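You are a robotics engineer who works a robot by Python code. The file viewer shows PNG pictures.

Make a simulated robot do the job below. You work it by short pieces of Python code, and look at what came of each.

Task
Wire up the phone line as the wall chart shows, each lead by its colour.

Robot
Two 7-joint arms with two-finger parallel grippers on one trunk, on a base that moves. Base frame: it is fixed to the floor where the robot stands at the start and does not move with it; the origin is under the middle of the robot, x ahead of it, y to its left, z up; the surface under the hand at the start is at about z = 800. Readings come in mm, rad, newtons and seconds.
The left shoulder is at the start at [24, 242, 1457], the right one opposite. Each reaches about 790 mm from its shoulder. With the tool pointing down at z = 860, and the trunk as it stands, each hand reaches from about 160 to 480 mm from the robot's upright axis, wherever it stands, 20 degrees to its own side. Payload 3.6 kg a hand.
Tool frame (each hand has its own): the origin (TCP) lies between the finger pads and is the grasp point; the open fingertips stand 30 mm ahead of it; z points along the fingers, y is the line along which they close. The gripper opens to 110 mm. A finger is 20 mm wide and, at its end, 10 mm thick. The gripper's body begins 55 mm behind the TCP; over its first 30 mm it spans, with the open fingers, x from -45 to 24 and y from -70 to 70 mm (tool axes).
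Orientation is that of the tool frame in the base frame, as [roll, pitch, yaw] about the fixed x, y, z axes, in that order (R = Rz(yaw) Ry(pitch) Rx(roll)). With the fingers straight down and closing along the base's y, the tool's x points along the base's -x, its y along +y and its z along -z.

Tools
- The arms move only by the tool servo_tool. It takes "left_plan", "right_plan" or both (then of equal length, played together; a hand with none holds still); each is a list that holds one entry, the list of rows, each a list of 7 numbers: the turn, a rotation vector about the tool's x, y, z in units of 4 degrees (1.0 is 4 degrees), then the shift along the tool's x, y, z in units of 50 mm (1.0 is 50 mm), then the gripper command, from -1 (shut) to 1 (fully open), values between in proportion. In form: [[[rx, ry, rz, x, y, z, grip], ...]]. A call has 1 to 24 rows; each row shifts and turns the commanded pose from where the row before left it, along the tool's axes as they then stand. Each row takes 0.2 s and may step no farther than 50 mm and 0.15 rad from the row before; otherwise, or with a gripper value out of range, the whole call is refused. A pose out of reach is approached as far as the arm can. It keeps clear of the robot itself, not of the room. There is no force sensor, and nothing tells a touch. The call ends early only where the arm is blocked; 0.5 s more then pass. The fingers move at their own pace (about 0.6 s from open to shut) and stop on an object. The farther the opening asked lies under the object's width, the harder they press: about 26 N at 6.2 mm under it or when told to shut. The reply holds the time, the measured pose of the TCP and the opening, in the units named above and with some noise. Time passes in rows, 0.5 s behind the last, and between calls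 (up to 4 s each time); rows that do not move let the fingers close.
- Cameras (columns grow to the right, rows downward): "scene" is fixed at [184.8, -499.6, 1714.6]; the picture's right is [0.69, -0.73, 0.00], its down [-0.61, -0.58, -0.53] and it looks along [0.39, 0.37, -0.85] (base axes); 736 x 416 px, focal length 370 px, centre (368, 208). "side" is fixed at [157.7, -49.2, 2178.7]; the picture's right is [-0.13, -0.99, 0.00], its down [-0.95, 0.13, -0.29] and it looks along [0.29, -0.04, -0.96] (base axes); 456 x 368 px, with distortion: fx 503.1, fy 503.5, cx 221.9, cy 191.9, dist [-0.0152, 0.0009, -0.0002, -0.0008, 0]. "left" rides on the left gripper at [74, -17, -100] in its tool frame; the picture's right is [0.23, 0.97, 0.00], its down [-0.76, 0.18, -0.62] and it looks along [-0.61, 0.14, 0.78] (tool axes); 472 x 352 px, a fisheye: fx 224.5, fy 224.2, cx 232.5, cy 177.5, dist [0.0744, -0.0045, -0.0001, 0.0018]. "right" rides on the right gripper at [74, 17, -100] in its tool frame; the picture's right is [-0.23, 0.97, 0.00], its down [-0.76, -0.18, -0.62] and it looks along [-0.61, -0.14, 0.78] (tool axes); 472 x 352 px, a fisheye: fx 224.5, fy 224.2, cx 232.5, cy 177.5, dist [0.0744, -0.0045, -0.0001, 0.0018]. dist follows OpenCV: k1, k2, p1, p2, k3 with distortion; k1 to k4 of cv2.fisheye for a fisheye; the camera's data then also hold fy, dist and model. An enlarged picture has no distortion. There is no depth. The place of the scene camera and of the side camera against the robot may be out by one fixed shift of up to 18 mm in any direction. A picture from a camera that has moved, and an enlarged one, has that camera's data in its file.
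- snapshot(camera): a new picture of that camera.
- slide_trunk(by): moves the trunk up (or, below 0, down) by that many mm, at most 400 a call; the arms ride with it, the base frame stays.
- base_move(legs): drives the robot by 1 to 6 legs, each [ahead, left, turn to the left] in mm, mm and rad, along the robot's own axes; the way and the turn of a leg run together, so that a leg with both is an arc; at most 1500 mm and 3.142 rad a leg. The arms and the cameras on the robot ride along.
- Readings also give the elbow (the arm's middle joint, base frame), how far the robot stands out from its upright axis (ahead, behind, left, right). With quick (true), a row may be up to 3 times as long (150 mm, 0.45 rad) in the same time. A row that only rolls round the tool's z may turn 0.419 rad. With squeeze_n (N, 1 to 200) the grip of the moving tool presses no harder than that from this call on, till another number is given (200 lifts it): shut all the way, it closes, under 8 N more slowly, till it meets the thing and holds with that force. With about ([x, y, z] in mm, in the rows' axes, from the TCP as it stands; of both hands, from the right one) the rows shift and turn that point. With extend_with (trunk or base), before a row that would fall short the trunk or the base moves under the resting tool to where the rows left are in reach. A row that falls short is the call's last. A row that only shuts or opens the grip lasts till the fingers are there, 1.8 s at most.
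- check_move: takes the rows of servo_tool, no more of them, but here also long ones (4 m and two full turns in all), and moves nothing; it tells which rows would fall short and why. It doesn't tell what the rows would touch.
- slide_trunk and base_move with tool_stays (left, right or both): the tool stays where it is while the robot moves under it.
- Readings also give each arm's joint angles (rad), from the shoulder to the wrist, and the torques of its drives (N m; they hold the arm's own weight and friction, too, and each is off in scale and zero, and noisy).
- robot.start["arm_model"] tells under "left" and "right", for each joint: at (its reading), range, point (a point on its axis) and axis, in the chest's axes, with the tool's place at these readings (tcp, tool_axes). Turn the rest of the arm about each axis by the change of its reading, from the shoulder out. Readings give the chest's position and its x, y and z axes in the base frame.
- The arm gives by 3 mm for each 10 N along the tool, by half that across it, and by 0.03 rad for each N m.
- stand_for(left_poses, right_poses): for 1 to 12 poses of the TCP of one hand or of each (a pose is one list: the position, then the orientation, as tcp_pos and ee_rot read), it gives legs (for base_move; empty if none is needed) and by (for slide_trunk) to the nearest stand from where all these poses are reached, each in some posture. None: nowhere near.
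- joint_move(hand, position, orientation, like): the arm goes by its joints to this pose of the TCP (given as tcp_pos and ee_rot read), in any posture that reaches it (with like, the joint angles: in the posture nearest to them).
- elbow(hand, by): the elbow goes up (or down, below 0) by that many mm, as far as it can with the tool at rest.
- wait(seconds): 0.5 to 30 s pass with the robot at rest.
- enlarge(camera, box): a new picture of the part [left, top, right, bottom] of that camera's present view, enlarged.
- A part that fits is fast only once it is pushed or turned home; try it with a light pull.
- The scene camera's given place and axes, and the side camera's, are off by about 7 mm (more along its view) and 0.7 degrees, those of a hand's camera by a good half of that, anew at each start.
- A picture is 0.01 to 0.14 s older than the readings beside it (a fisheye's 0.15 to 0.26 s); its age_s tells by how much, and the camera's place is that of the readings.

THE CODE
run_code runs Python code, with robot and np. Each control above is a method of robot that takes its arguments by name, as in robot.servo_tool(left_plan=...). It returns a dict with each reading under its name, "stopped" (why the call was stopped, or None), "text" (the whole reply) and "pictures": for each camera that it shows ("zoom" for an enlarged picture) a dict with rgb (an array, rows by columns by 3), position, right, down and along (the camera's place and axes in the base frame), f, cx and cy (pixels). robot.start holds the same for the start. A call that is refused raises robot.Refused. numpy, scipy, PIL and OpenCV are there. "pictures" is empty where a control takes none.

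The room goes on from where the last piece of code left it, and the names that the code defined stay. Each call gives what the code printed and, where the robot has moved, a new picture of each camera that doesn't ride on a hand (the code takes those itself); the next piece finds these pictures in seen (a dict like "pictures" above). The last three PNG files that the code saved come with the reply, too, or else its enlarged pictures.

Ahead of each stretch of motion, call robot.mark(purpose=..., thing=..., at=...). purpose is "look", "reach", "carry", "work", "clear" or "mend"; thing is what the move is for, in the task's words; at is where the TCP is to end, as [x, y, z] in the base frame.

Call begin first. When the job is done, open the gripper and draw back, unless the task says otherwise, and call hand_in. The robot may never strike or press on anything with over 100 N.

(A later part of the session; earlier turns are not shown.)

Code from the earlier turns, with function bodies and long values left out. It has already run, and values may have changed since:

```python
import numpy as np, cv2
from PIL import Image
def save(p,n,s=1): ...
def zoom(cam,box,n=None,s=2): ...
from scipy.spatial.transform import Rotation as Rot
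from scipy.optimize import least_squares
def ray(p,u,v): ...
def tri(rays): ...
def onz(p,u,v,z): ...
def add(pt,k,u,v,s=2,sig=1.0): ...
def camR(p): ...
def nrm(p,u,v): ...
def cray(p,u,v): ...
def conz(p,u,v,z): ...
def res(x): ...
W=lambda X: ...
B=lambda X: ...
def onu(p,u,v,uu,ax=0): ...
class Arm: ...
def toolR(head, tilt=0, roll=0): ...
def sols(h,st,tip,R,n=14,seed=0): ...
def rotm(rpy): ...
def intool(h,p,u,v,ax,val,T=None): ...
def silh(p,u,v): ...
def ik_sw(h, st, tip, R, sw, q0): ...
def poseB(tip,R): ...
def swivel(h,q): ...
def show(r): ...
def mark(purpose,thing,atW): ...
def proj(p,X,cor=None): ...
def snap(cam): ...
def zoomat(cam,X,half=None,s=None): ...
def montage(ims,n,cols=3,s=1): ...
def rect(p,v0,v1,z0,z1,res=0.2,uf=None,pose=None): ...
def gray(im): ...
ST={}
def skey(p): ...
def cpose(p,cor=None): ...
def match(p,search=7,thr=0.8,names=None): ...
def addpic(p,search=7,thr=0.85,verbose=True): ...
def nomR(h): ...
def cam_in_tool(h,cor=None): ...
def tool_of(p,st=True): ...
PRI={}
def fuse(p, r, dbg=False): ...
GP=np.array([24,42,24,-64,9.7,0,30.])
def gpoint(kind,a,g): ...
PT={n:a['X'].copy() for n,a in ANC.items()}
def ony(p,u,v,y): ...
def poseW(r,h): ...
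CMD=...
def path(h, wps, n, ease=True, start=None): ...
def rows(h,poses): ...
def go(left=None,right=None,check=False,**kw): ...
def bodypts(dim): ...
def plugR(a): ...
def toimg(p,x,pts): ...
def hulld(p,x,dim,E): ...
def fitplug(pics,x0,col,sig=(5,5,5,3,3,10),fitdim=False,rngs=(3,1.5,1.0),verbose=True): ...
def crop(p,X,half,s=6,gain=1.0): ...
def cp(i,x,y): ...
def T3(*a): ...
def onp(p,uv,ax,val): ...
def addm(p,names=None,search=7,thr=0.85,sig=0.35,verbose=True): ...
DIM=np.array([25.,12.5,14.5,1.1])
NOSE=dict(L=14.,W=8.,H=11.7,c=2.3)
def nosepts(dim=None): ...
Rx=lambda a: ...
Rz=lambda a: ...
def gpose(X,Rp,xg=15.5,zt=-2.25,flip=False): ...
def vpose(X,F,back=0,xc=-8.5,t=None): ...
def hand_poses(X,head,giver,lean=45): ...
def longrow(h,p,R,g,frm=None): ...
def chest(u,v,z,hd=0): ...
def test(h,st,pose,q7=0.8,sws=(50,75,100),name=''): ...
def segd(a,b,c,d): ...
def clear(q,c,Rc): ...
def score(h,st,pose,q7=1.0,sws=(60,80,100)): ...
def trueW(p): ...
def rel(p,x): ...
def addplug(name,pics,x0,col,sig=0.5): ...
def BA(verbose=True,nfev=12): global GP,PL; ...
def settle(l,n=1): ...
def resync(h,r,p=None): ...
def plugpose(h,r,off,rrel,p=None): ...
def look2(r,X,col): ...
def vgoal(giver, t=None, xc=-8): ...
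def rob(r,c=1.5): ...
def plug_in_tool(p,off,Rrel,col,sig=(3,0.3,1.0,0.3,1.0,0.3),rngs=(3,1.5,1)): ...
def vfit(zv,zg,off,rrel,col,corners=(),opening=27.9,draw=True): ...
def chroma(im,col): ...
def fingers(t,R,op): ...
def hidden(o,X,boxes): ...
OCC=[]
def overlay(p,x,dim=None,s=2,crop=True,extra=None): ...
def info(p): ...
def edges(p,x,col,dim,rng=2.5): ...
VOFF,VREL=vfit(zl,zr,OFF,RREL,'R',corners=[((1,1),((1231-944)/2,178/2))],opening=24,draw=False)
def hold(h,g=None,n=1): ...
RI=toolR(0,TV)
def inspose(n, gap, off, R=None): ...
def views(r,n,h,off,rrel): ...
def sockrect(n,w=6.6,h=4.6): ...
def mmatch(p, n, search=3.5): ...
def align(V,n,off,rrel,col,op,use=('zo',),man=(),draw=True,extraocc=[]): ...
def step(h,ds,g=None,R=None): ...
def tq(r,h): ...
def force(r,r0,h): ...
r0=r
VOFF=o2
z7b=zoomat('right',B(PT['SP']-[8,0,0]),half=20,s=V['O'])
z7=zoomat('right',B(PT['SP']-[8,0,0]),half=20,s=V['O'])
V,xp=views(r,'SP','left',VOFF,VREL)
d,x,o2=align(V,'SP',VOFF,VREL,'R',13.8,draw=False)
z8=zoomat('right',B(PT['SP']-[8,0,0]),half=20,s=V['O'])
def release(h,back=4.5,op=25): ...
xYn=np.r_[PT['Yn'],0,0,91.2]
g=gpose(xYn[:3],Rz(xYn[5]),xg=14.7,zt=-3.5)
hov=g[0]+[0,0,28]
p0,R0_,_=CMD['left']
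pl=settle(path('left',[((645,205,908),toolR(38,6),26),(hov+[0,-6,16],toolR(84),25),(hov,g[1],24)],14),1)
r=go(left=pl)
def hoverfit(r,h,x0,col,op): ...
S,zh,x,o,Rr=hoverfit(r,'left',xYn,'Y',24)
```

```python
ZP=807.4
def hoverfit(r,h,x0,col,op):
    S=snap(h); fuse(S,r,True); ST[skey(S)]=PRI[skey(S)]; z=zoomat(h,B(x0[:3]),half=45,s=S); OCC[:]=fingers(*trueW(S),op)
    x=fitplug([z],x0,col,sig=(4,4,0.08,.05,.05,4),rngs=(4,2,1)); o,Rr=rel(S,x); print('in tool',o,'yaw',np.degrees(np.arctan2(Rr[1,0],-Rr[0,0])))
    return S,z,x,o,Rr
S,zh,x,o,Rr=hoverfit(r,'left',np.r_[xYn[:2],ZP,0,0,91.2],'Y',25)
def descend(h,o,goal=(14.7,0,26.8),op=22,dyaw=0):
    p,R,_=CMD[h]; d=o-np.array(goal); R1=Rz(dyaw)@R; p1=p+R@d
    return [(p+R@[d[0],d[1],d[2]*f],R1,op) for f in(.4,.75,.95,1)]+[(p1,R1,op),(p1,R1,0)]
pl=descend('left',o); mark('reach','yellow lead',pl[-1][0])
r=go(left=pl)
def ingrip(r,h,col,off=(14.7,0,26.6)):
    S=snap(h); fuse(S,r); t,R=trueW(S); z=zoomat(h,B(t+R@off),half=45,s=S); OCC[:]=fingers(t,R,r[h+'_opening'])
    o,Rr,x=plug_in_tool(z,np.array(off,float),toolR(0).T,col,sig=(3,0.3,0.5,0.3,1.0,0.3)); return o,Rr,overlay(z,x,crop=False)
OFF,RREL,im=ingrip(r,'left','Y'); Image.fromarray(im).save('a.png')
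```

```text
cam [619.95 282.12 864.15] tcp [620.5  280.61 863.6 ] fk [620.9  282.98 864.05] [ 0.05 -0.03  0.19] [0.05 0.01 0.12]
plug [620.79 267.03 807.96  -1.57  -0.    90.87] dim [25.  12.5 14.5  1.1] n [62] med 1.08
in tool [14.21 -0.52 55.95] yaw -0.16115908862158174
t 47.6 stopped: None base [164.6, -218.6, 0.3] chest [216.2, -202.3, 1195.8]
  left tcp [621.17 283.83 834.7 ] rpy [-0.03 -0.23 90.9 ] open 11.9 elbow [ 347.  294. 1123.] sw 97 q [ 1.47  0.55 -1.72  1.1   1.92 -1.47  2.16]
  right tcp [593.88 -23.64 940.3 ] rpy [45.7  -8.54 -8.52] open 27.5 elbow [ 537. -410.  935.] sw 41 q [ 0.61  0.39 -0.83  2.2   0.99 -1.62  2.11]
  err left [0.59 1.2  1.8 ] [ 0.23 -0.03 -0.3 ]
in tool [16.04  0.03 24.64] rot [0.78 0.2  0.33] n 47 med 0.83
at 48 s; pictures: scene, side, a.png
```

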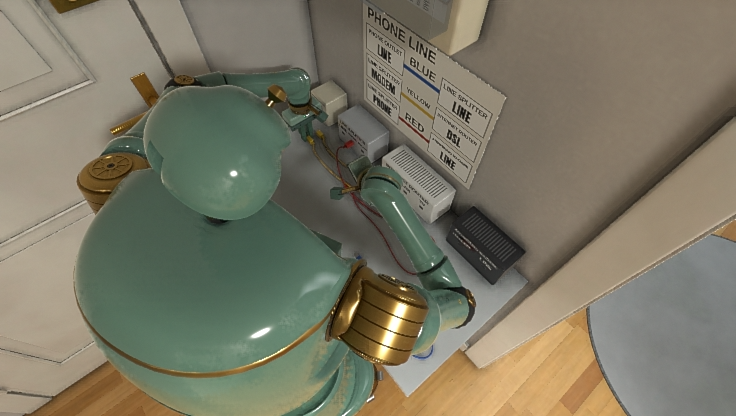

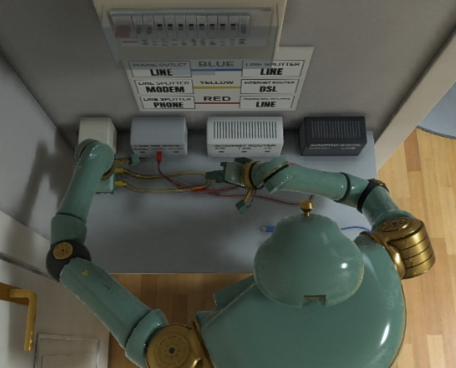

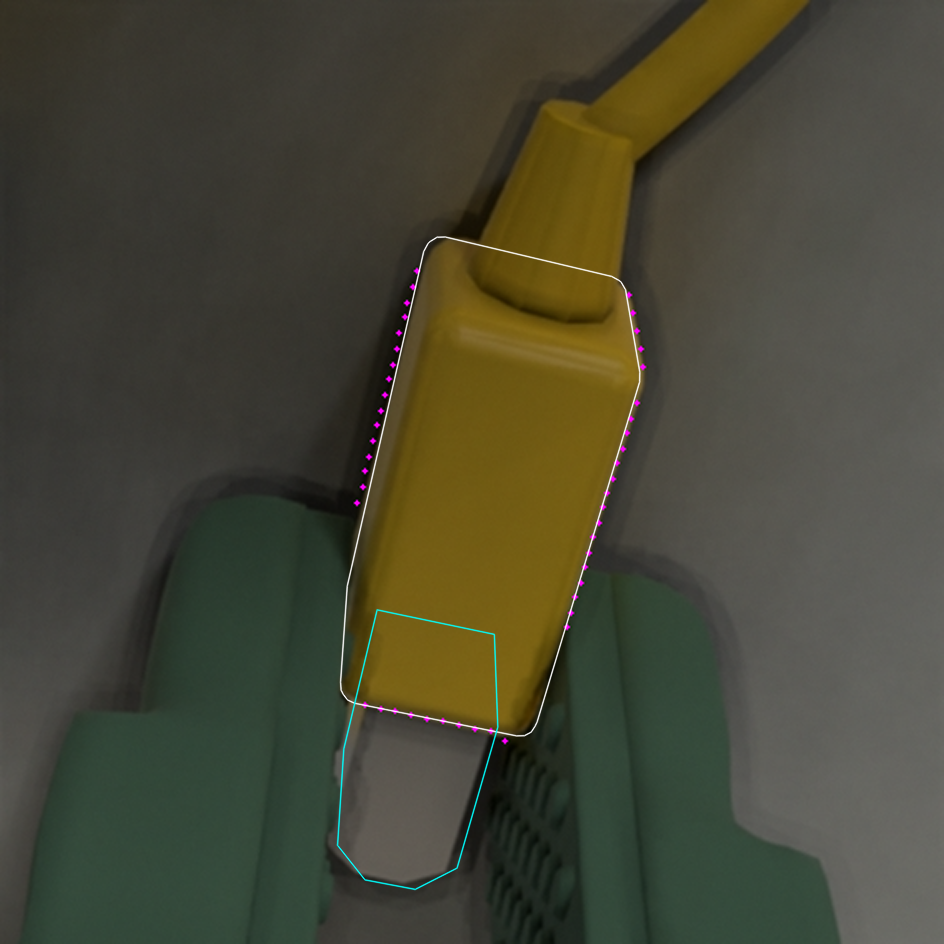

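```python
def hres(p,x,E,sc,s=0.2,c=1.5):
    # edge residuals with a common outline offset (blur, glow) solved under a prior
    if not len(E): return np.zeros(0)
    d=hulld(p,x,DIM,E)/sc; sg=max(s,.5/sc); n=len(E); b=d.sum()/(n+(sg/0.05)**2)
    return np.r_[rob((d-b)/sg,c),b/0.05*0.35]
def plug_in_tool(p,off,Rrel,col,sig=(3,0.3,1.0,0.3,1.0,0.3),rngs=(3,1.5,1)):
    t,R=trueW(p); y=np.zeros(6)
    mk=lambda y:np.r_[t+R@(off+y[:3]),Rot.from_matrix(R@Rot.from_rotvec(y[3:],degrees=True).as_matrix()@Rrel).as_euler('xyz',degrees=True)]
    for rng in rngs:
        E,sc=edges(p,mk(y),col,DIM,rng)
        s=least_squares(lambda y:np.r_[hres(p,mk(y),E,sc,0.3),y/np.array(sig)],y); y=s.x
    print('in tool',off+y[:3],'rot',y[3:],'n',len(E),'med',np.median(np.abs(s.fun)).round(2))
    return off+y[:3],Rot.from_rotvec(y[3:],degrees=True).as_matrix()@Rrel,mk(y)
OFF,RREL,im=ingrip(r,'left','Y',(14.7,0,27.0))
def meet(giver,XH,off,rrel,head=0,back=22,t=None):
    Rp,F=hand_poses(XH,head,giver); RG=Rp@toolR(0); pG=np.array(XH)-RG@off
    xc=off[0]-10-2.6-11.0
    return (pG,RG),vpose(XH,F,back,xc=xc,t=t),xc
XH=np.array([615,55,888.]); G,Vp,xc=meet('left',XH,OFF,RREL)
p0,R0_,_=CMD['left']
pl=path('left',[(p0+[-2,-3,30],R0_,0),((600,190,905),Rz(50)@Rx(-15)@toolR(0),0),(G[0],G[1],0)],16)
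pr=hold('right',28,13)+path('right',[(Vp[0],Vp[1],28)],5)
pl=settle(pl,len(pr)-len(pl)+1); pr=settle(pr)
go(left=pl,right=pr,check=True)
mark('carry','yellow lead',G[0])
r=go(left=pl,right=pr)
X,Rp=plugpose('left',r,OFF,RREL); zl,zr=look2(r,X,'Y')
def vfit(zv,zg,off,rrel,col,corners=(),opening=27.9,draw=True,gop=11.9):
    tv,Rv=trueW(zv); tg,Rg=trueW(zg); X0=tg+Rg@off; Rp=Rg@rrel; y=np.zeros(6); OCC[:]=fingers(tv,Rv,opening)+fingers(tg,Rg,gop)
    mk=lambda y:np.r_[X0+y[:3],Rot.from_matrix(Rot.from_rotvec(y[3:],degrees=True).as_matrix()@Rp).as_euler('xyz',degrees=True)]
    def fin(y,a): return tv+Rv@gpoint('tip',(*a,opening),GP)-y[:3]
    for rng in(4,2,1):
        E,sc=edges(zv,mk(y),col,DIM,rng)
        def f(y):
            o=[y[:3]/1.8,y[3:]/0.3,hres(zv,mk(y),E,sc,0.3,1.5 if rng<3 else 6)]
            for a,uv in corners: o.append((proj(zg,B(fin(y,a)))-np.array(uv))/(0.2*sc))
            return np.concatenate(o)
        s=least_squares(f,y); y=s.x
    x=mk(y); print('shift',y,'n',len(E),'med',np.median(np.abs(s.fun)).round(2),s.fun[len(E)+7:])
    o,Rr=Rv.T@(x[:3]-tv),Rv.T@plugR(x[3:6])
    if draw:
        ex=[]
        for sy in(1,-1):
            q=[tv+Rv@[sx*GP[4],sy*(opening/2+GP[5]),z]-y[:3] for sx,z in((1,30),(-1,30),(-1,10),(1,10))]; ex.append((q,(255,255,0)))
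        montage([overlay(zv,x,crop=False),overlay(zg,np.r_[X0,x[3:]],crop=False,extra=ex)],'a.png',2)
    return o,Rr
o,Rr=vfit(zr,zl,OFF,RREL,'Y',opening=r['right_opening']); og,Rg_=vgoal('left',xc=xc); print(o,og,np.degrees(cv2.Rodrigues(Rr@Rg_.T)[0].ravel()))
save(zoomat('scene',B((610,110,820)),half=75),'b.png',2)
```

```text
in tool [15.36  0.16 26.37] rot [0.22 0.12 0.24] n 46 med 0.5
every row is in reach
t 51.7 stopped: None base [164.6, -218.6, 0.3] chest [216.2, -202.3, 1195.8]
  left tcp [629.95  73.4  907.3 ] rpy [-45.13  -0.23   0.25] open 11.9 elbow [ 350.  273. 1077.] sw 76 q [ 1.28  0.47 -1.33  1.27  2.41 -1.52  0.62]
  right tcp [598.03  23.05 919.3 ] rpy [45.7  -8.54 -8.46] open 27.5 elbow [ 532. -372.  935.] sw 38 q [ 0.64  0.27 -0.88  2.02  0.89 -1.54  2.05]
  err left [-0.4  -0.13  0.54] [-0.13 -0.23  0.25]
  err right [ 0.84 -0.14 -0.52] [ 0.05 -0.09  0.1 ]
  cam [629.34  72.64 907.7 ] tcp [629.95  73.4  907.3 ] fk [631.49  72.74 910.1 ] [ 0.02 -0.12 -0.  ] [ 0.02 -0.22 -0.16]
  cam [597.31  22.68 921.34] tcp [598.03  23.05 919.3 ] fk [598.72  24.04 921.08] [-0.03  0.02  0.01] [-0.1   0.07 -0.03]
shift [-0.52 -1.06  2.58  0.07 -0.34  0.41] n 44 med 0.4 []
[-7.08  0.21 44.91] [-8.06  0.   25.71] [ 0.28 -0.09 -0.61]
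at 52 s; pictures: scene, side, a.png, b.png
```

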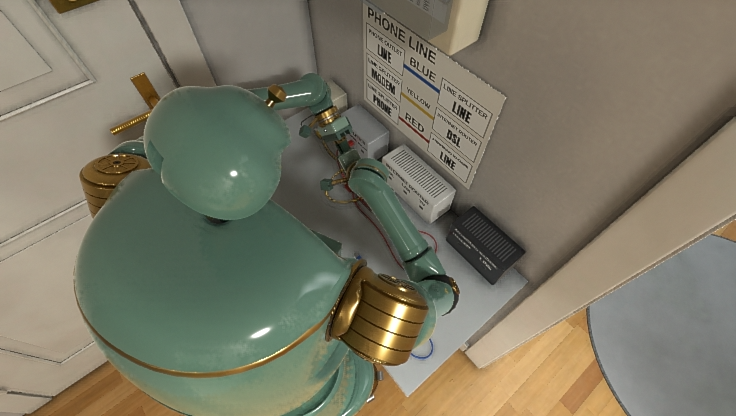

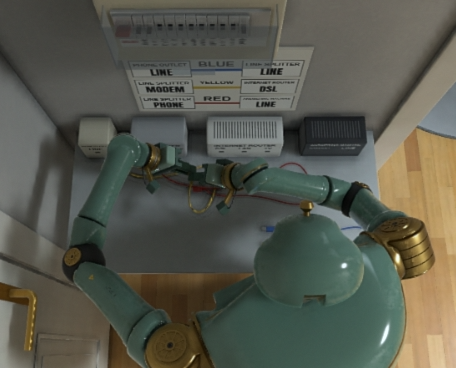

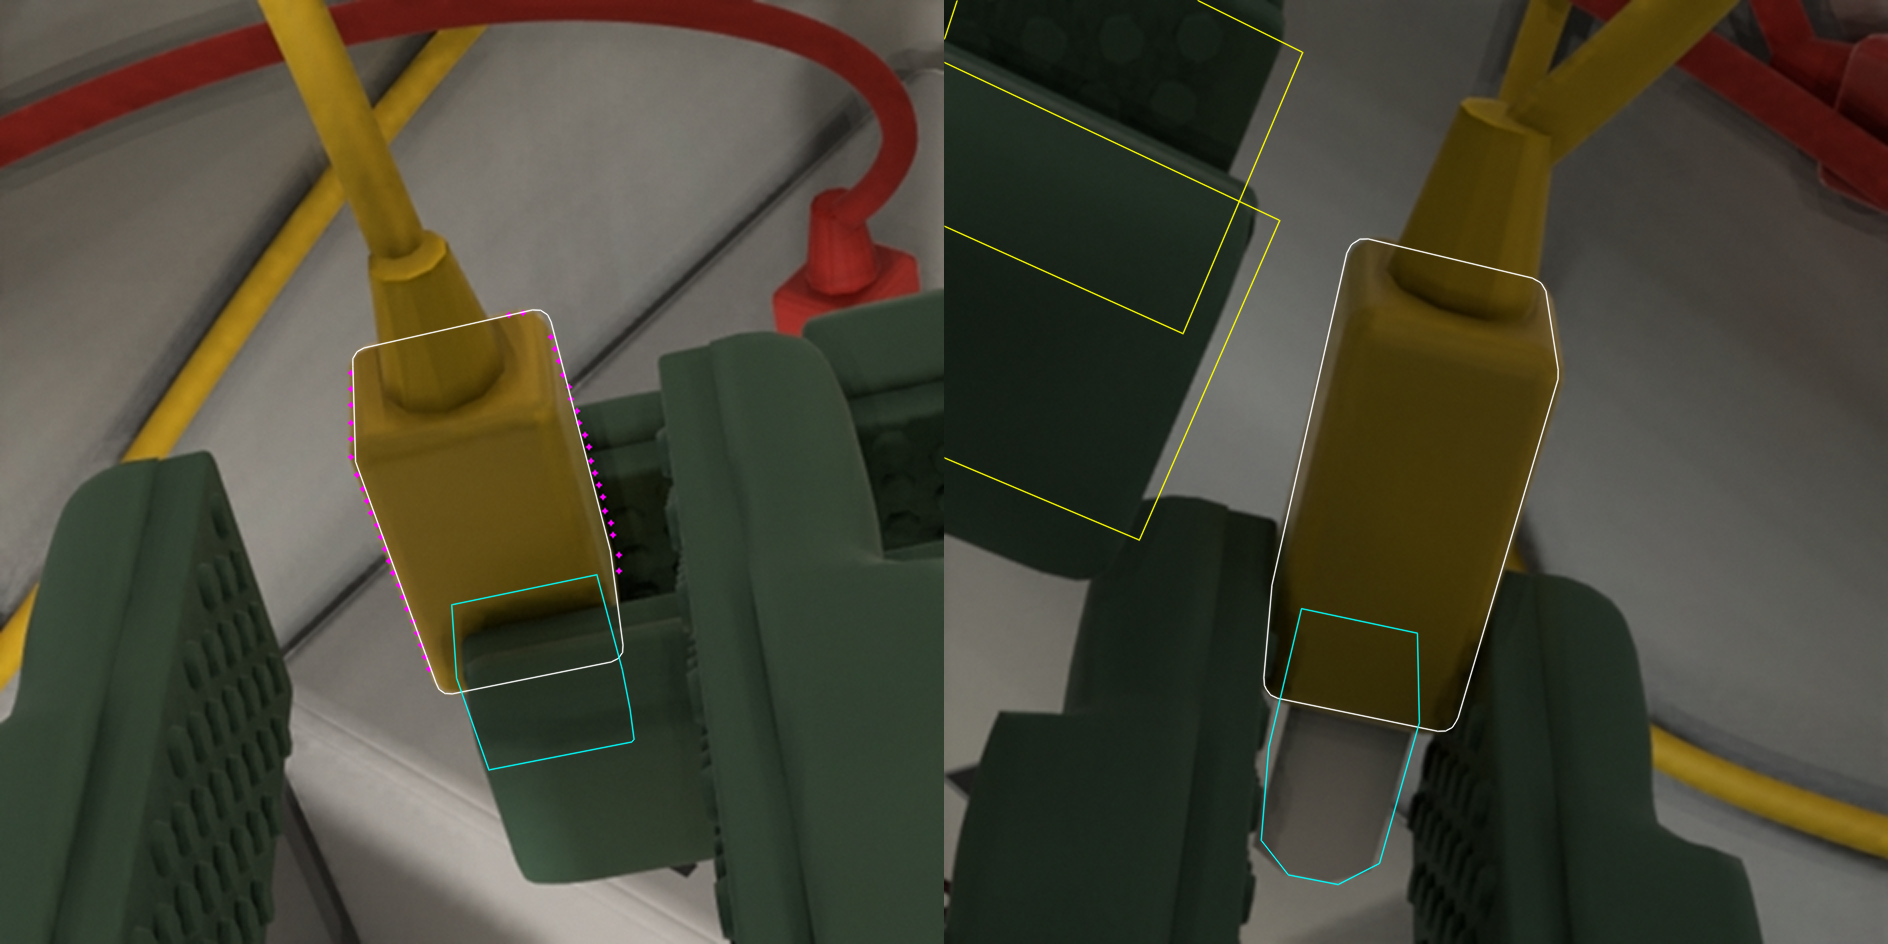

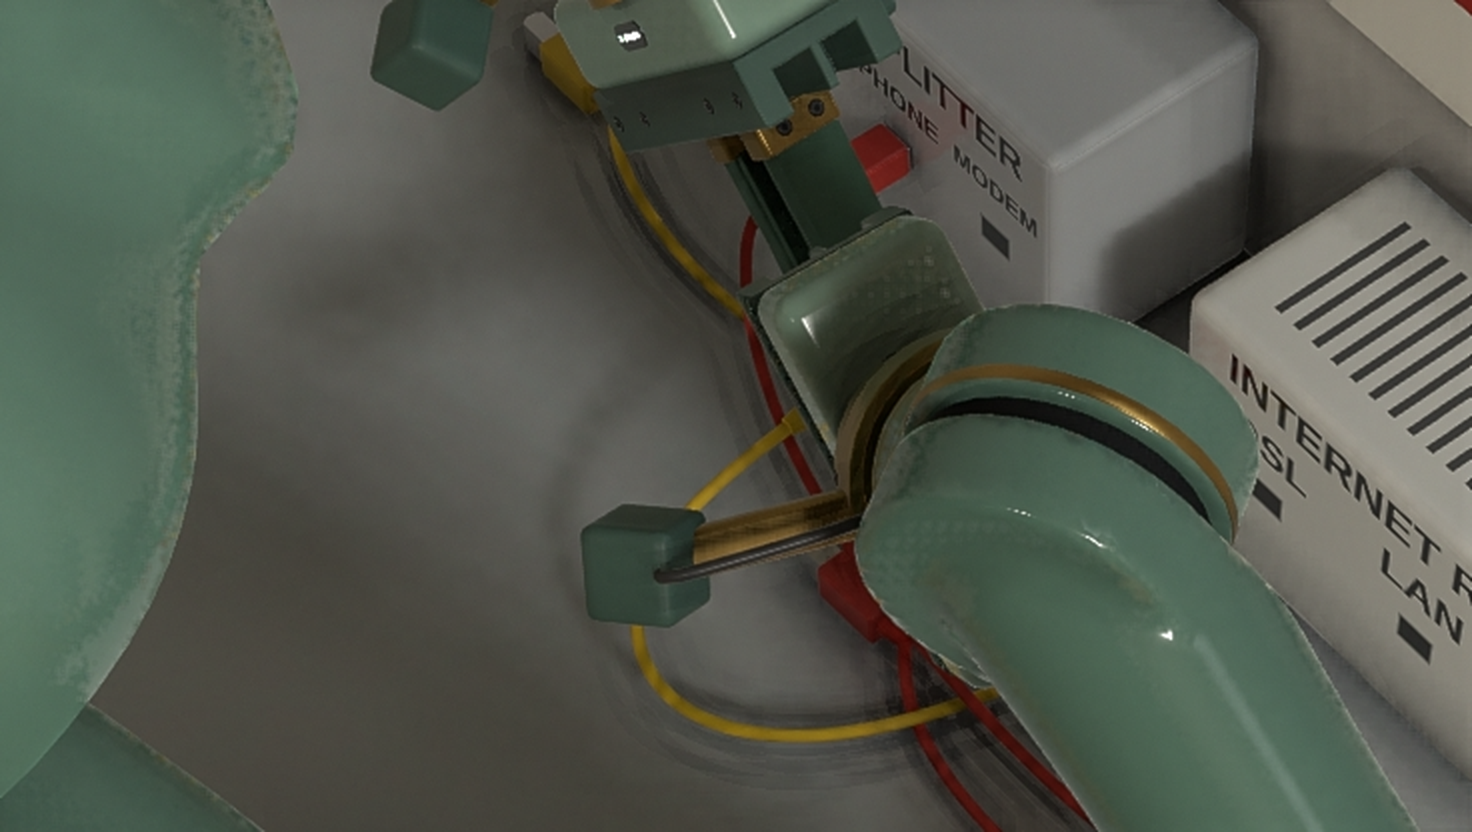

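```python
o,Rr=vfit(zr,zl,OFF,RREL,'Y',corners=[((1,-1),(343/2,17/2)),((1,1),(315/2,188/2))],opening=27.6,draw=False); print(o,og)
d=o-og; assert abs(d[0])<3 and abs(d[1])<3 and 17<d[2]<27
def slide_on(h,d):
    p,R,_=CMD[h]; p1=p+R@d
    return [(p+R@[d[0],d[1],8],R,27),(p+R@[d[0],d[1],d[2]-5],R,25),(p1,R,24),(p1,R,24)]
pr=slide_on('right',d); mark('reach','yellow lead',pr[-1][0])
r=go(right=pr)
zl,zr=look2(r,X,'Y')
o,Rr=vfit(zr,zl,OFF,RREL,'Y',opening=r['right_opening']); print(o,og)
```

```text
shift [ 1.08 -0.31  1.44  0.    0.    0.01] n 5 med 0.11 [-0.32  1.42  0.08 -1.13]
[-8.37 -0.07 46.54] [-8.06  0.   25.71]
t 52.7 stopped: None base [164.6, -218.6, 0.3] chest [216.2, -202.3, 1195.8]
  left tcp [629.95  73.4  907.4 ] rpy [-45.13  -0.11   0.25] open 11.9 elbow [ 350.  273. 1077.] sw 77 q [ 1.28  0.48 -1.33  1.27  2.41 -1.52  0.62]
  right tcp [602.3   36.95 905.3 ] rpy [45.7  -8.42 -8.52] open 24.3 elbow [ 531. -362.  932.] sw 38 q [ 0.65  0.24 -0.89  1.94  0.85 -1.47  2.01]
  err right [ 0.48 -0.55 -0.1 ] [0.07 0.02 0.04]
  cam [629.25  72.67 907.78] tcp [629.95  73.4  907.4 ] fk [631.01  73.25 909.39] [ 0.01 -0.   -0.01] [ 0.1  -0.14 -0.16]
  cam [602.69  37.9  905.9 ] tcp [602.3   36.95 905.3 ] fk [603.86  38.3  906.83] [ 0.02  0.   -0.16] [-0.02 -0.05 -0.13]
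shift [-0.99 -0.02  2.1   0.02 -0.38  0.45] n 44 med 0.38 []
[-5.63  0.9  23.49] [-8.06  0.   25.71]
at 53 s; pictures: scene, side, a.png
```

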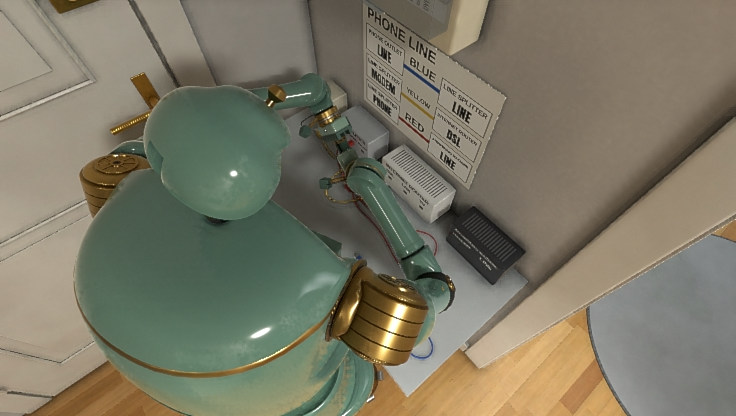

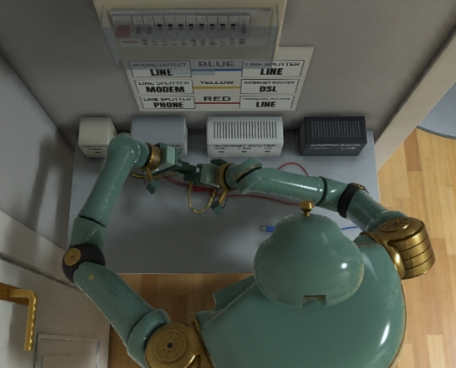

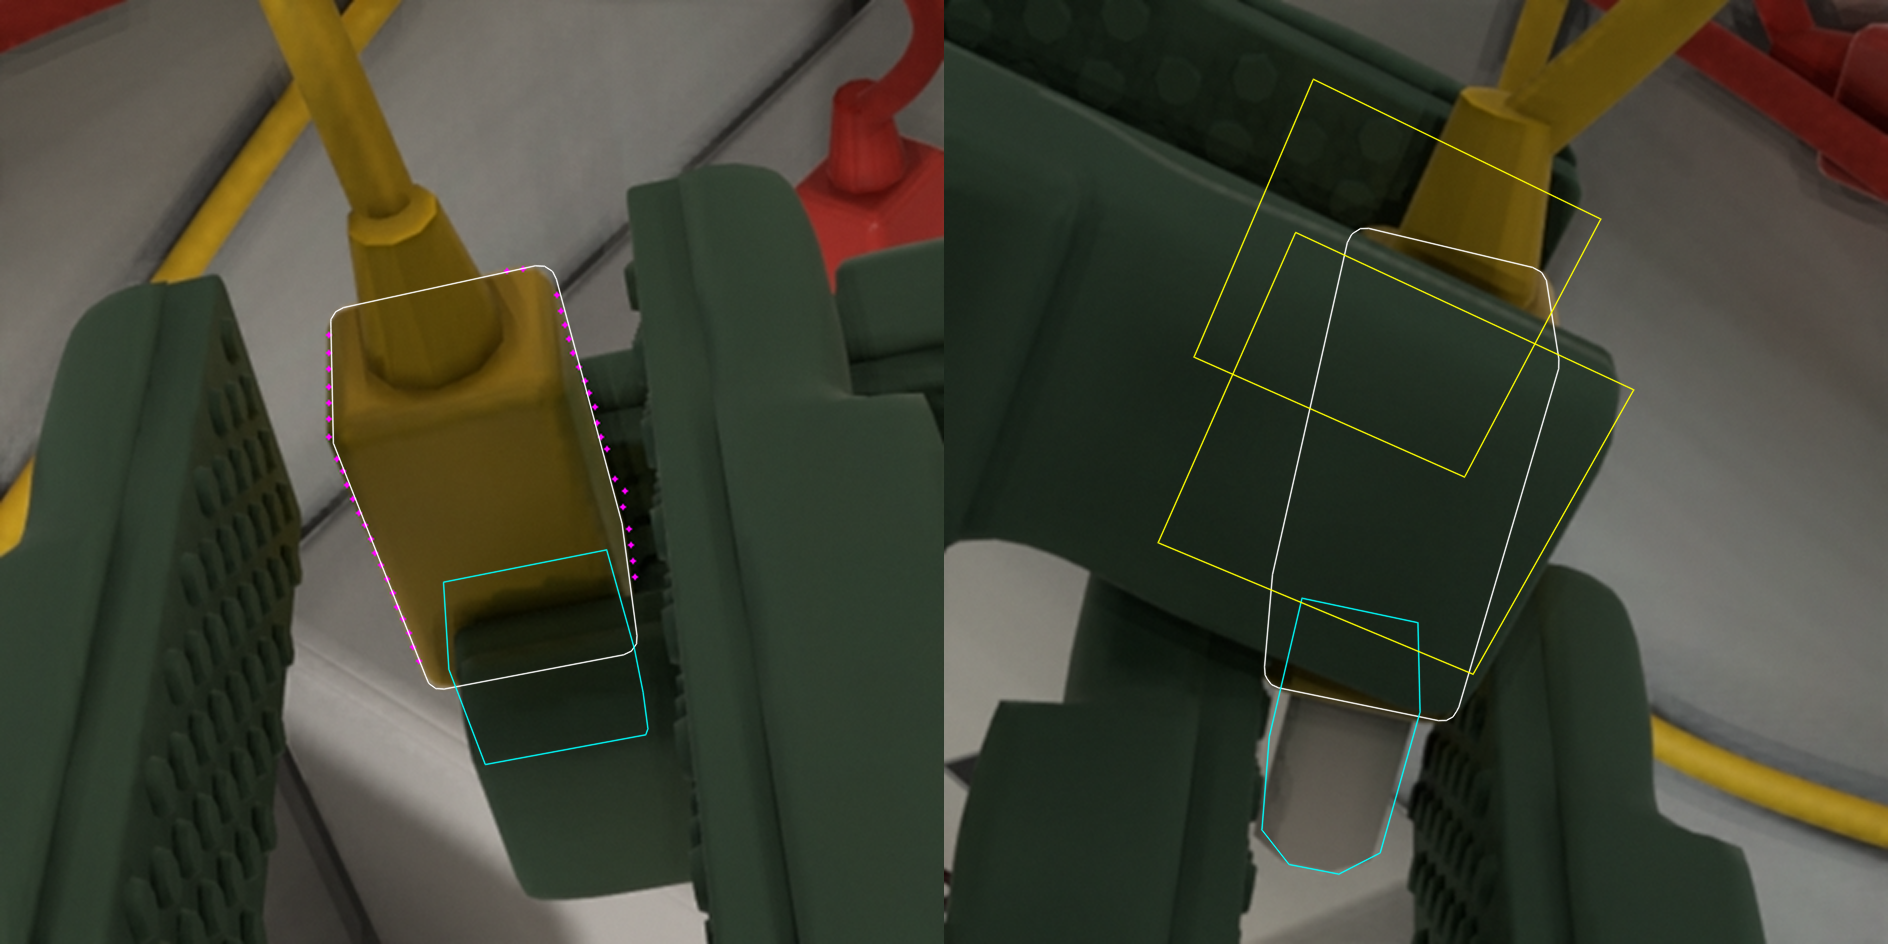

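```python
o,Rr=vfit(zr,zl,OFF,RREL,'Y',corners=[((1,-1),(637/2,186/2)),((1,1),(671/2,358/2))],opening=24.2); print(o,og)
```

```text
shift [ 0.65  0.95  0.7   0.04 -0.4   0.45] n 44 med 0.54 [ 0.58  1.09 -0.7  -0.58]
[-6.89  0.6  25.47] [-8.06  0.   25.71]
at 53 s; pictures: a.png
```

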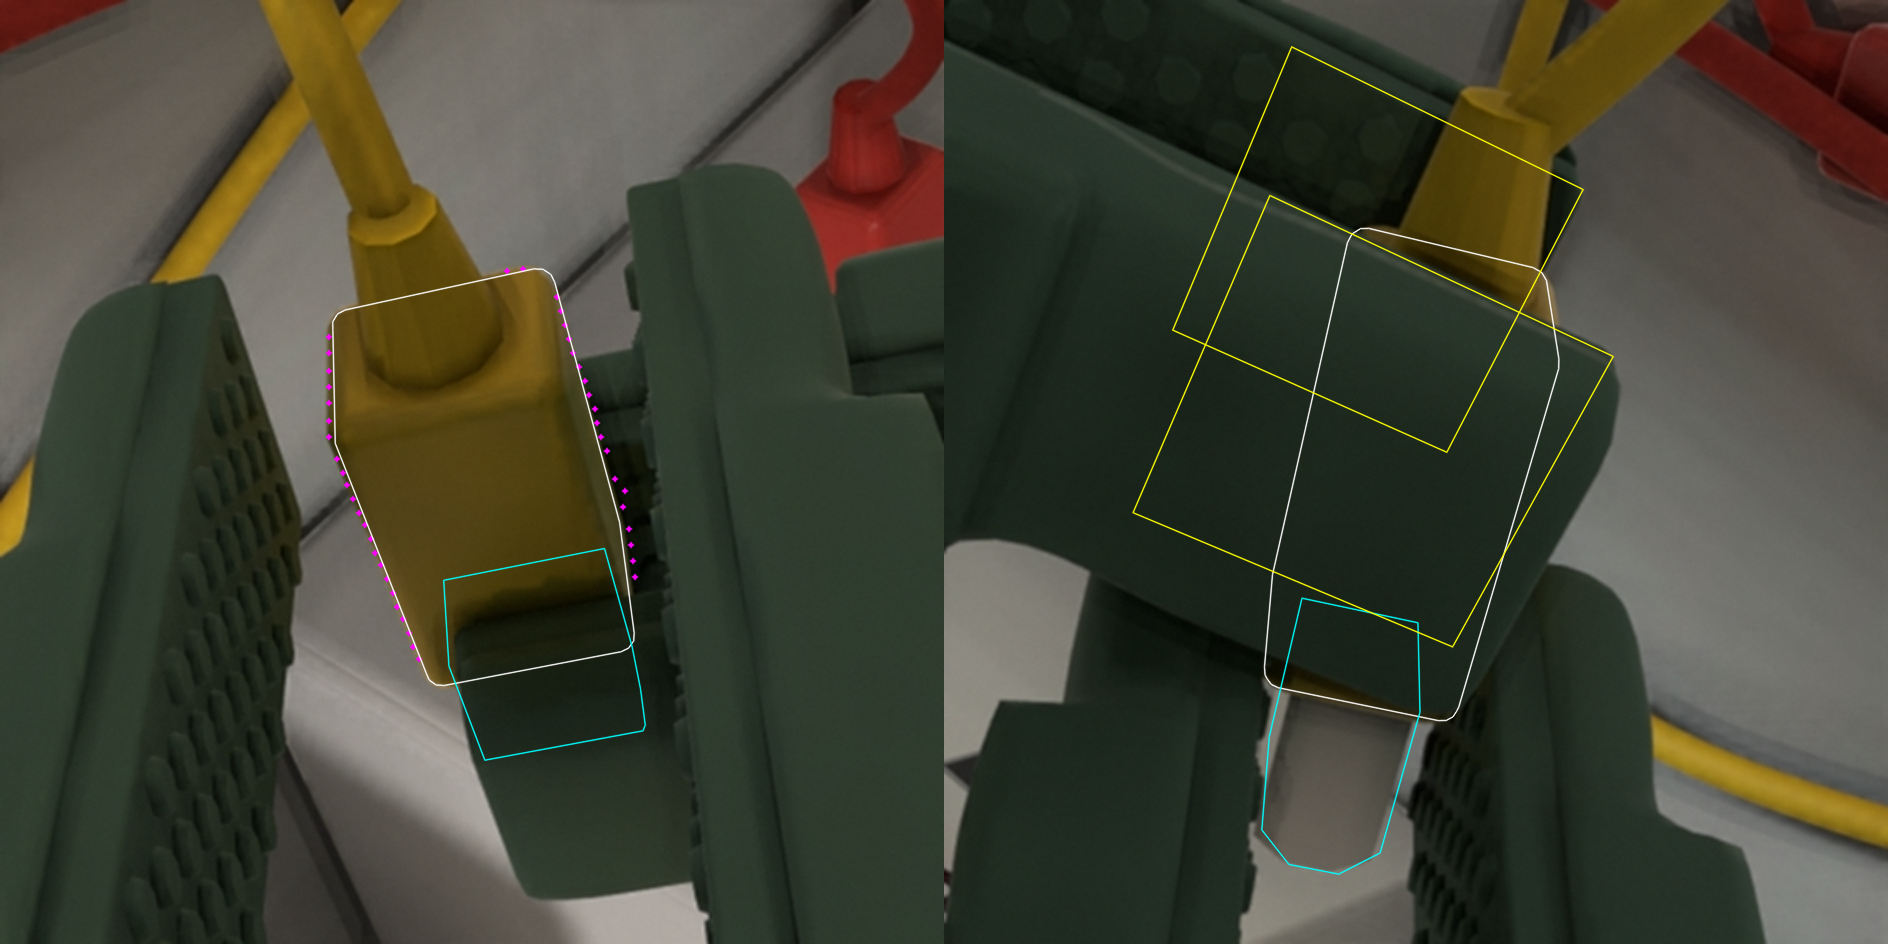

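```python
VOFF,VREL=np.array([o[0],0,o[2]]),Rr
def body(t,R): return [(t,R,np.array([-24,-53,-110.]),np.array([24,53,-55.]))]
def visible(h,p,R,X,op=26,others=[]):
    ct,cR_=cam_in_tool(h); o=p+R@ct; d=(R@cR_).T@(X-o)
    return (not hidden(o,X,fingers(p,R,op)+body(p,R)+others)),np.degrees(np.arctan2(d[:2],d[2])).round()
pI,_=inspose('SM',9,VOFF)
wl=(np.array([652,232,948.]),Rz(10)@Rx(-42)@toolR(0))
for dz in(-6,0,6): print(visible('left',*wl,PT['SM']+[-6,6,dz],others=fingers(pI,RI,14)+body(pI,RI)))
mark('reach','yellow lead',CMD['right'][0])
r=go(right=hold('right',0)); assert 12<r['right_opening']<15.5
pg,Rg0,_=CMD['left']
pl=[(pg,Rg0,27)]+path('left',[(pg-Rg0[:,2]*34,Rg0,26),(wl[0],wl[1],26)],8,start=(pg,Rg0,27))
p0=CMD['right'][0]
pr=hold('right',0,6)+settle(path('right',[(p0+[14,32,-8],Rx(18)@RI,0),(pI+[-12,-3,4],RI,0),(pI,RI,0)],11),2)
pl=settle(pl,len(pr)-len(pl))
go(left=pl,right=pr,check=True)
mark('carry','yellow lead',pI)
r=go(left=pl,right=pr)
def align(V,n,off,rrel,col,op,use=('zo',),man=(),draw=True,extraocc=[],sigs=(1.0,0.25,1.0)):
    t,R=trueW(V['A']); OCC[:]=fingers(t,R,op)+body(t,R)+extraocc
    M=[('A',V[k],nm,x[0],0.35) for k in('zw','A') for nm,x in match(V[k],thr=0.92,search=5).items() if abs(PT[nm][1]-PT[n][1])<140]
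    M+=[('A',V['za'],nm,x[0],0.2) for nm,x in mmatch(V['za'],n).items()]
    for k in use: M+=[(k,V[k],nm,x[0],0.15 if nm==n else 0.3) for nm,x in match(V[k],thr=0.92,search=5).items()]
    keys=['A']+list(use); y=np.zeros(6+3*len(keys))
    def mk(y,k):
        X=t+y[6:9]+R@(off+y[:3]); Rp=R@Rot.from_rotvec(y[3:6],degrees=True).as_matrix()@rrel; i=keys.index(k)
        return np.r_[X-y[6+3*i:9+3*i],Rot.from_matrix(Rp).as_euler('xyz',degrees=True)]
    pc={k:V['za'] if k=='A' else V[k] for k in keys}
    for rng in(3,2,1.2):
        Es={k:edges(pc[k],mk(y,k),col,DIM,rng) for k in keys}
        def f(y):
            o=[y[:6]/[*sigs,0.3,0.6,0.3]]+[y[6+3*i:9+3*i]/(1.4 if k in('A','zo') else 0.4) for i,k in enumerate(keys)]
            for k,p,nm,uv,s in M:
                i=keys.index(k); o_,R_=cpose(p); sc=p['f']/(R_.T@(B(PT[nm])-o_))[2]
                o.append(rob((proj(p,B(PT[nm]-y[6+3*i:9+3*i]))-uv)/(s*sc),3))
            for k in keys: o.append(hres(pc[k],mk(y,k),*Es[k],0.35,1.5 if rng<3 else 4))
            for k,pt,uv in man: o.append((toimg(pc[k],mk(y,k),np.array([pt]))[0]-uv)/(0.25*Es[k][1]))
            return np.concatenate(o)
        s=least_squares(f,y); y=s.x
    C=np.linalg.inv(s.jac.T@s.jac)
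    def tip(y):
        x=mk(y,'A'); return x[:3]+y[6:9]+plugR(x[3:])@[DIM[0]/2+NOSE['L'],0,0]
    J=np.array([(tip(y+1e-3*e)-tip(y))/1e-3 for e in np.eye(len(y))]).T
    d=tip(y)-PT[n]; x=mk(y,'A')
    print('tip-socket',d,'sd',np.sqrt(np.diag(J@C@J.T)),'plug rpy',x[3:],'in-hand',y[:6],'shifts',y[6:],'n',{k:len(Es[k][0]) for k in keys},[(m[0],m[2]) for m in M],'max',np.abs(s.fun).max().round(1))
    if draw: montage([overlay(pc[k],mk(y,k),crop=False,extra=[([q-y[6+3*i:9+3*i] for q in sockrect(n)],(0,255,0))]) for i,k in enumerate(keys)],'a.png',2)
    return d,x,off+y[:3]
def squared(rrel):
    # the pads square the plug in roll and yaw; keep only its pitch
    ax=rrel[:,0]; a=np.arctan2(ax[2],-ax[0]); sg=np.sign(rrel[1,2]); x=np.array([-np.cos(a),0,np.sin(a)]); z=np.array([0,sg,0.]); return np.array([x,np.cross(z,x),z]).T
VREL=squared(VREL)
V,xp=views(r,'SM','right',VOFF,VREL); d,x,o2=align(V,'SM',VOFF,VREL,'Y',13.8)
```

```text
(True, array([ -7., -20.]))
(True, array([ -8., -20.]))
(True, array([ -9., -20.]))
t 53.8 stopped: None base [164.6, -218.6, 0.3] chest [216.2, -202.3, 1195.8]
  left tcp [629.78  73.17 907.5 ] rpy [-45.13  -0.11   0.02] open 11.9 elbow [ 350.  273. 1077.] sw 77 q [ 1.28  0.47 -1.33  1.27  2.41 -1.52  0.62]
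  right tcp [601.87  37.19 905.1 ] rpy [45.47 -8.37 -8.35] open 13.8 elbow [ 531. -360.  931.] sw 38 q [ 0.65  0.24 -0.89  1.94  0.85 -1.47  2.01]
  err right [ 0.05 -0.3  -0.3 ] [-0.15  0.11  0.18]
every row is in reach
t 58.1 stopped: None base [164.6, -218.6, 0.3] chest [216.2, -202.1, 1195.8]
  left tcp [652.06 232.42 948.8 ] rpy [-42.09   0.06  10.06] open 26.0 elbow [ 349.  289. 1115.] sw 75 q [ 1.41  0.53 -1.26  0.86  2.58 -1.81  0.56]
  right tcp [657.21 100.11 868.9 ] rpy [  0.03 -12.15   0.02] open 13.8 elbow [ 544. -183. 1042.] sw 44 q [ 1.11 -0.27 -0.99  0.91  1.13 -2.03  2.03]
  err left [0.06 0.42 0.8 ] [-0.1   0.04  0.06]
  err right [0.73 0.12 0.22] [ 0.03 -0.15  0.03]
  cam [658.26  99.43 869.6 ] tcp [657.21 100.11 868.9 ] fk [658.76 100.4  869.87] [-0.04  0.04 -0.11] [-0.02 -0.07 -0.06]
  cam [651.81 231.05 949.51] tcp [652.06 232.42 948.8 ] fk [653.21 231.79 950.51] [-0.01  0.05  0.19] [-0.07  0.02  0.18]
tip-socket [-7.75 -0.68  0.96] sd [0.3  0.23 0.42] plug rpy [-89.97  -0.67   0.19] in-hand [-0.41  0.18 -0.69  0.04 -0.25 -0.06] shifts [-0.86 -0.46 -1.06  1.14  0.41  0.4 ] n {'A': 15, 'zo': 4} [('A', 'St2'), ('A', 'SL'), ('A', 'St1'), ('A', 'St2'), ('A', 'DSL'), ('A', 'Rt1'), ('A', 'SM'), ('zo', 'SM')] max 2.4
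at 58 s; pictures: scene, side, a.png
```

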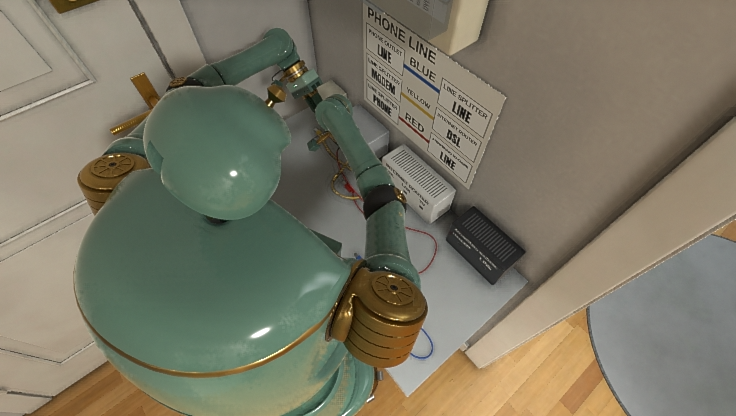

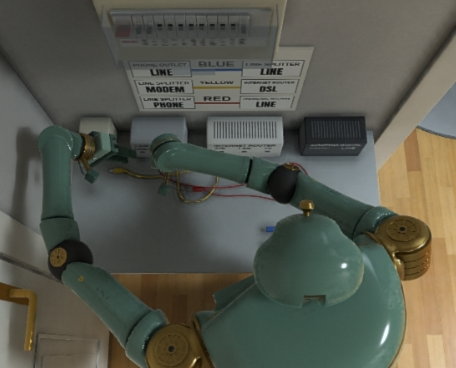

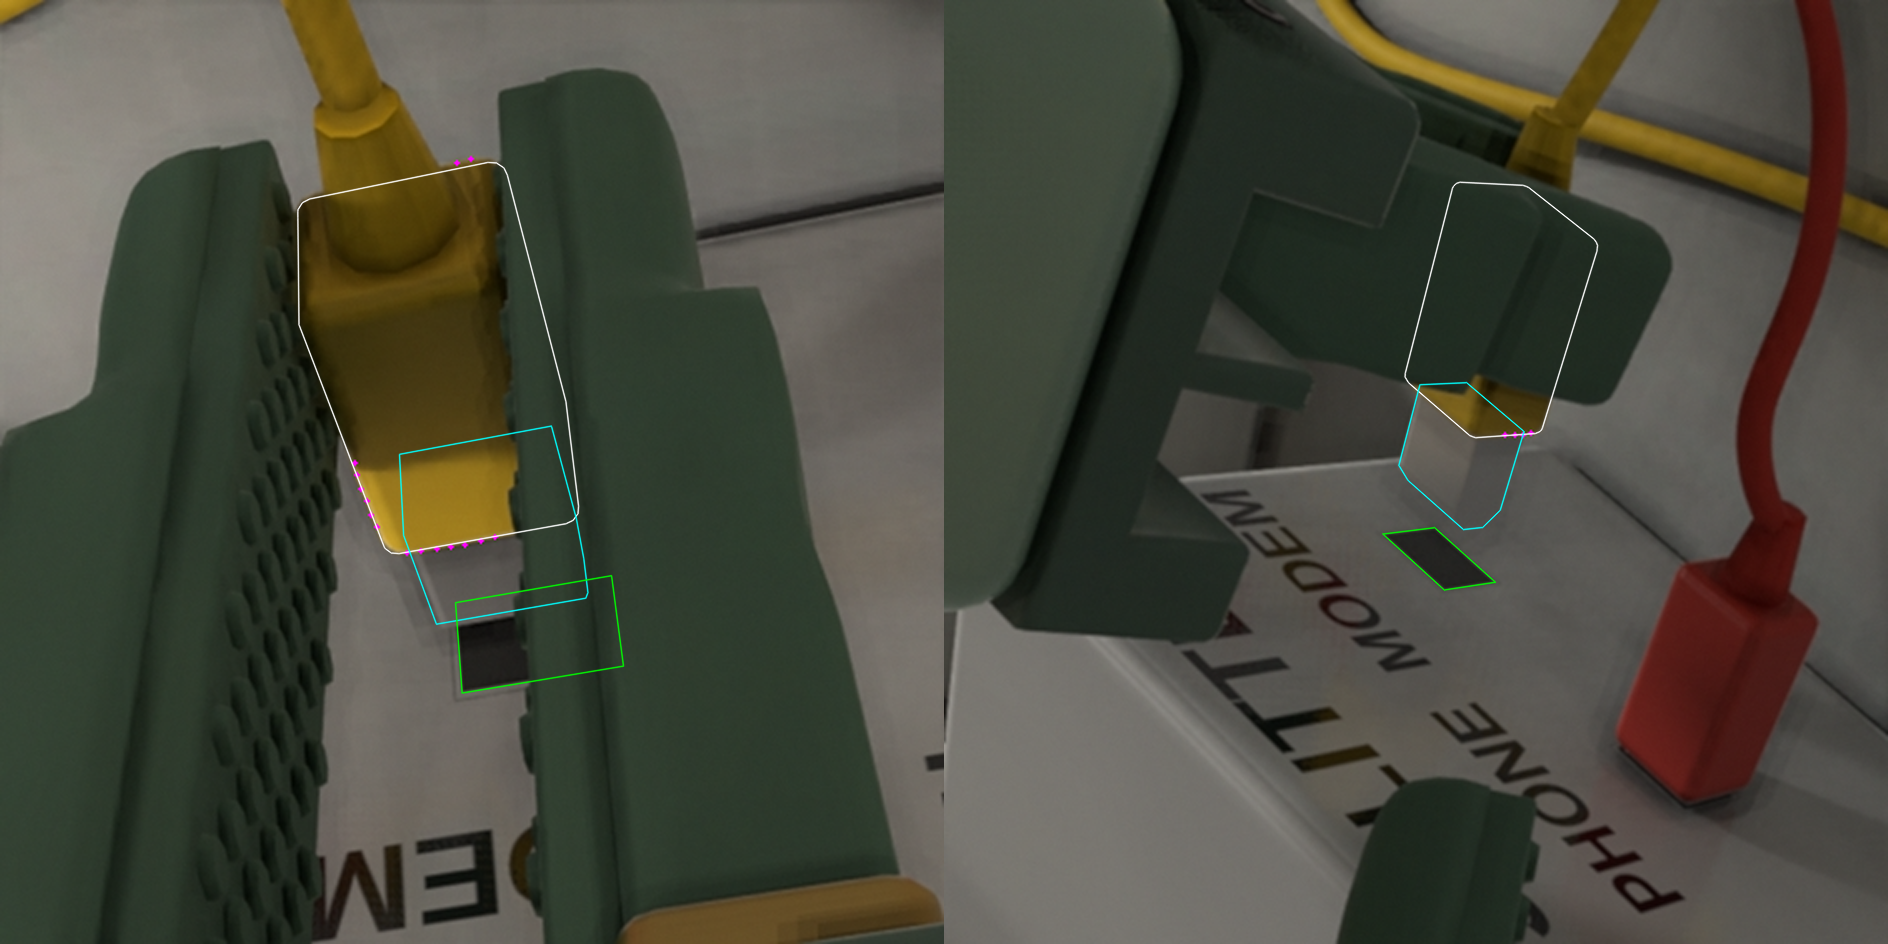

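```python
import inspect
s=snap('scene'); save(s,'s.png',2); s2=snap('side'); save(s2,'t.png',2)
```

```text
at 58 s; pictures: s.png, t.png
```

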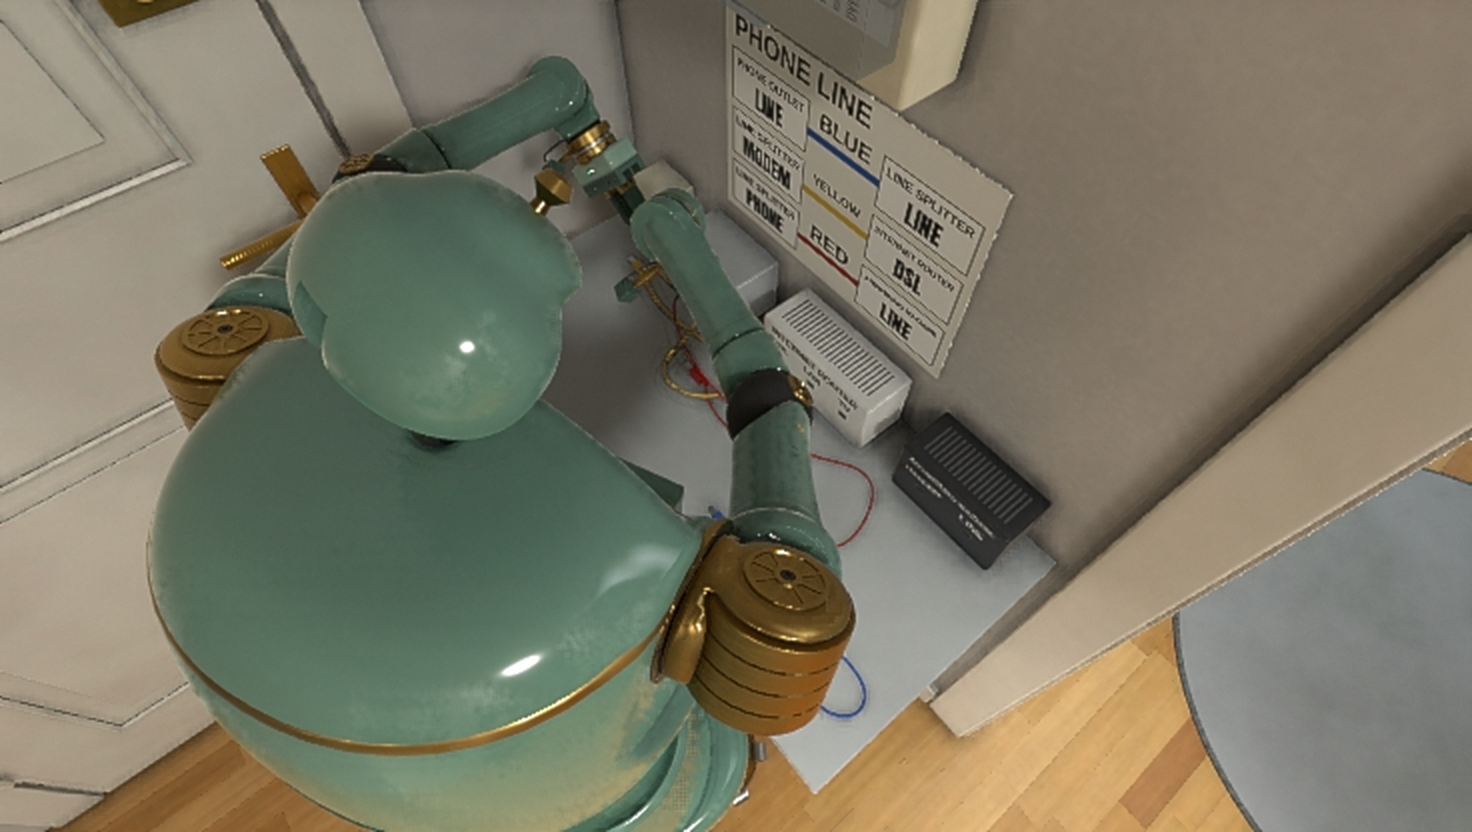

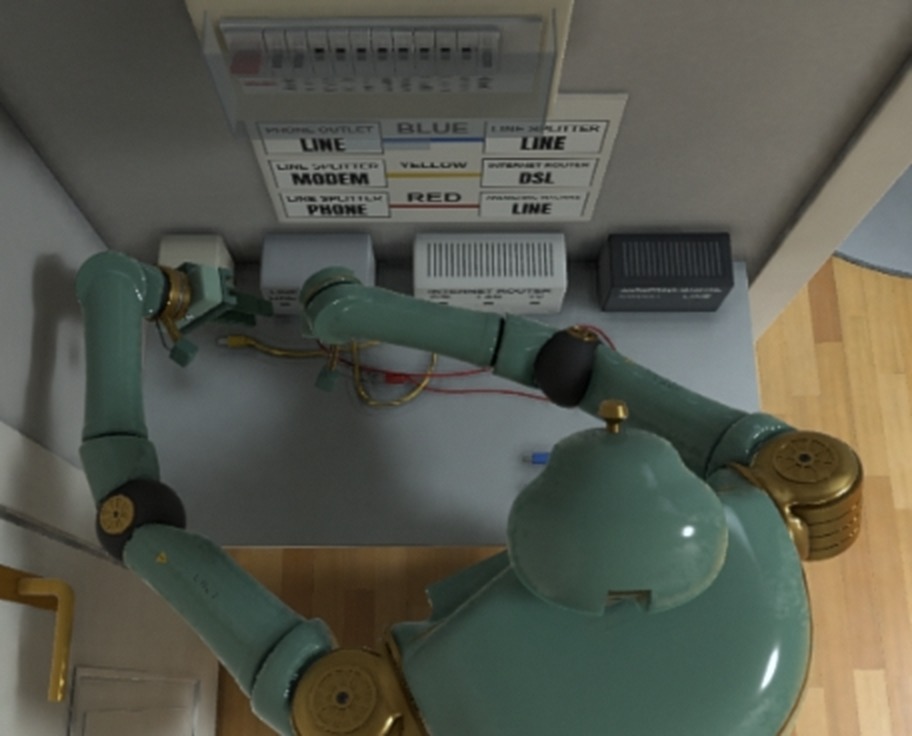

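```python
VOFF=o2.copy()
mark('carry','yellow lead plug to splitter MODEM',CMD['right'][0]+[6.5,0.7,-1.0])
r=go(right=step('right',[(3,0.7,-1.0),(6.5,0.7,-1.0),(6.5,0.7,-1.0),(6.5,0.7,-1.0)]))
V,xp=views(r,'SM','right',VOFF,VREL)
d,x,o2=align(V,'SM',VOFF,VREL,'Y',13.8,use=('zo',))
```

```text
t 58.9 stopped: None base [164.6, -218.6, 0.3] chest [216.2, -202.1, 1195.8]
  left tcp [652.18 232.33 948.8 ] rpy [-42.09   0.06  10.06] open 26.0 elbow [ 349.  289. 1115.] sw 75 q [ 1.41  0.53 -1.26  0.86  2.58 -1.81  0.56]
  right tcp [663.48  99.24 867.7 ] rpy [  0.15 -12.15   0.02] open 13.8 elbow [ 546. -180. 1046.] sw 44 q [ 1.13 -0.28 -0.98  0.88  1.12 -2.    2.  ]
  err right [ 0.5  -1.44  0.02] [ 0.15 -0.15  0.05]
  cam [664.07  98.99 868.14] tcp [663.48  99.24 867.7 ] fk [664.79 100.55 869.1 ] [-0.12 -0.08  0.04] [-0.11 -0.02  0.04]
  cam [651.81 230.94 949.51] tcp [652.18 232.33 948.8 ] fk [653.23 231.81 950.53] [-0.01  0.05  0.2 ] [-0.06  0.02  0.18]
mmatch failed 0.4972792337065799
tip-socket [-0.68 -0.31  0.86] sd [0.38 0.27 0.44] plug rpy [-89.82  -0.42   0.3 ] in-hand [ 0.31 -0.12 -0.21  0.01 -0.12 -0.3 ] shifts [0.79 0.4  0.29 1.05 0.43 0.35] n {'A': 32, 'zo': 10} [('A', 'St2'), ('A', 'SL'), ('A', 'St1'), ('A', 'DSL'), ('A', 'Rt1'), ('zo', 'St3')] max 1.7
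at 59 s; pictures: scene, side, a.png
```

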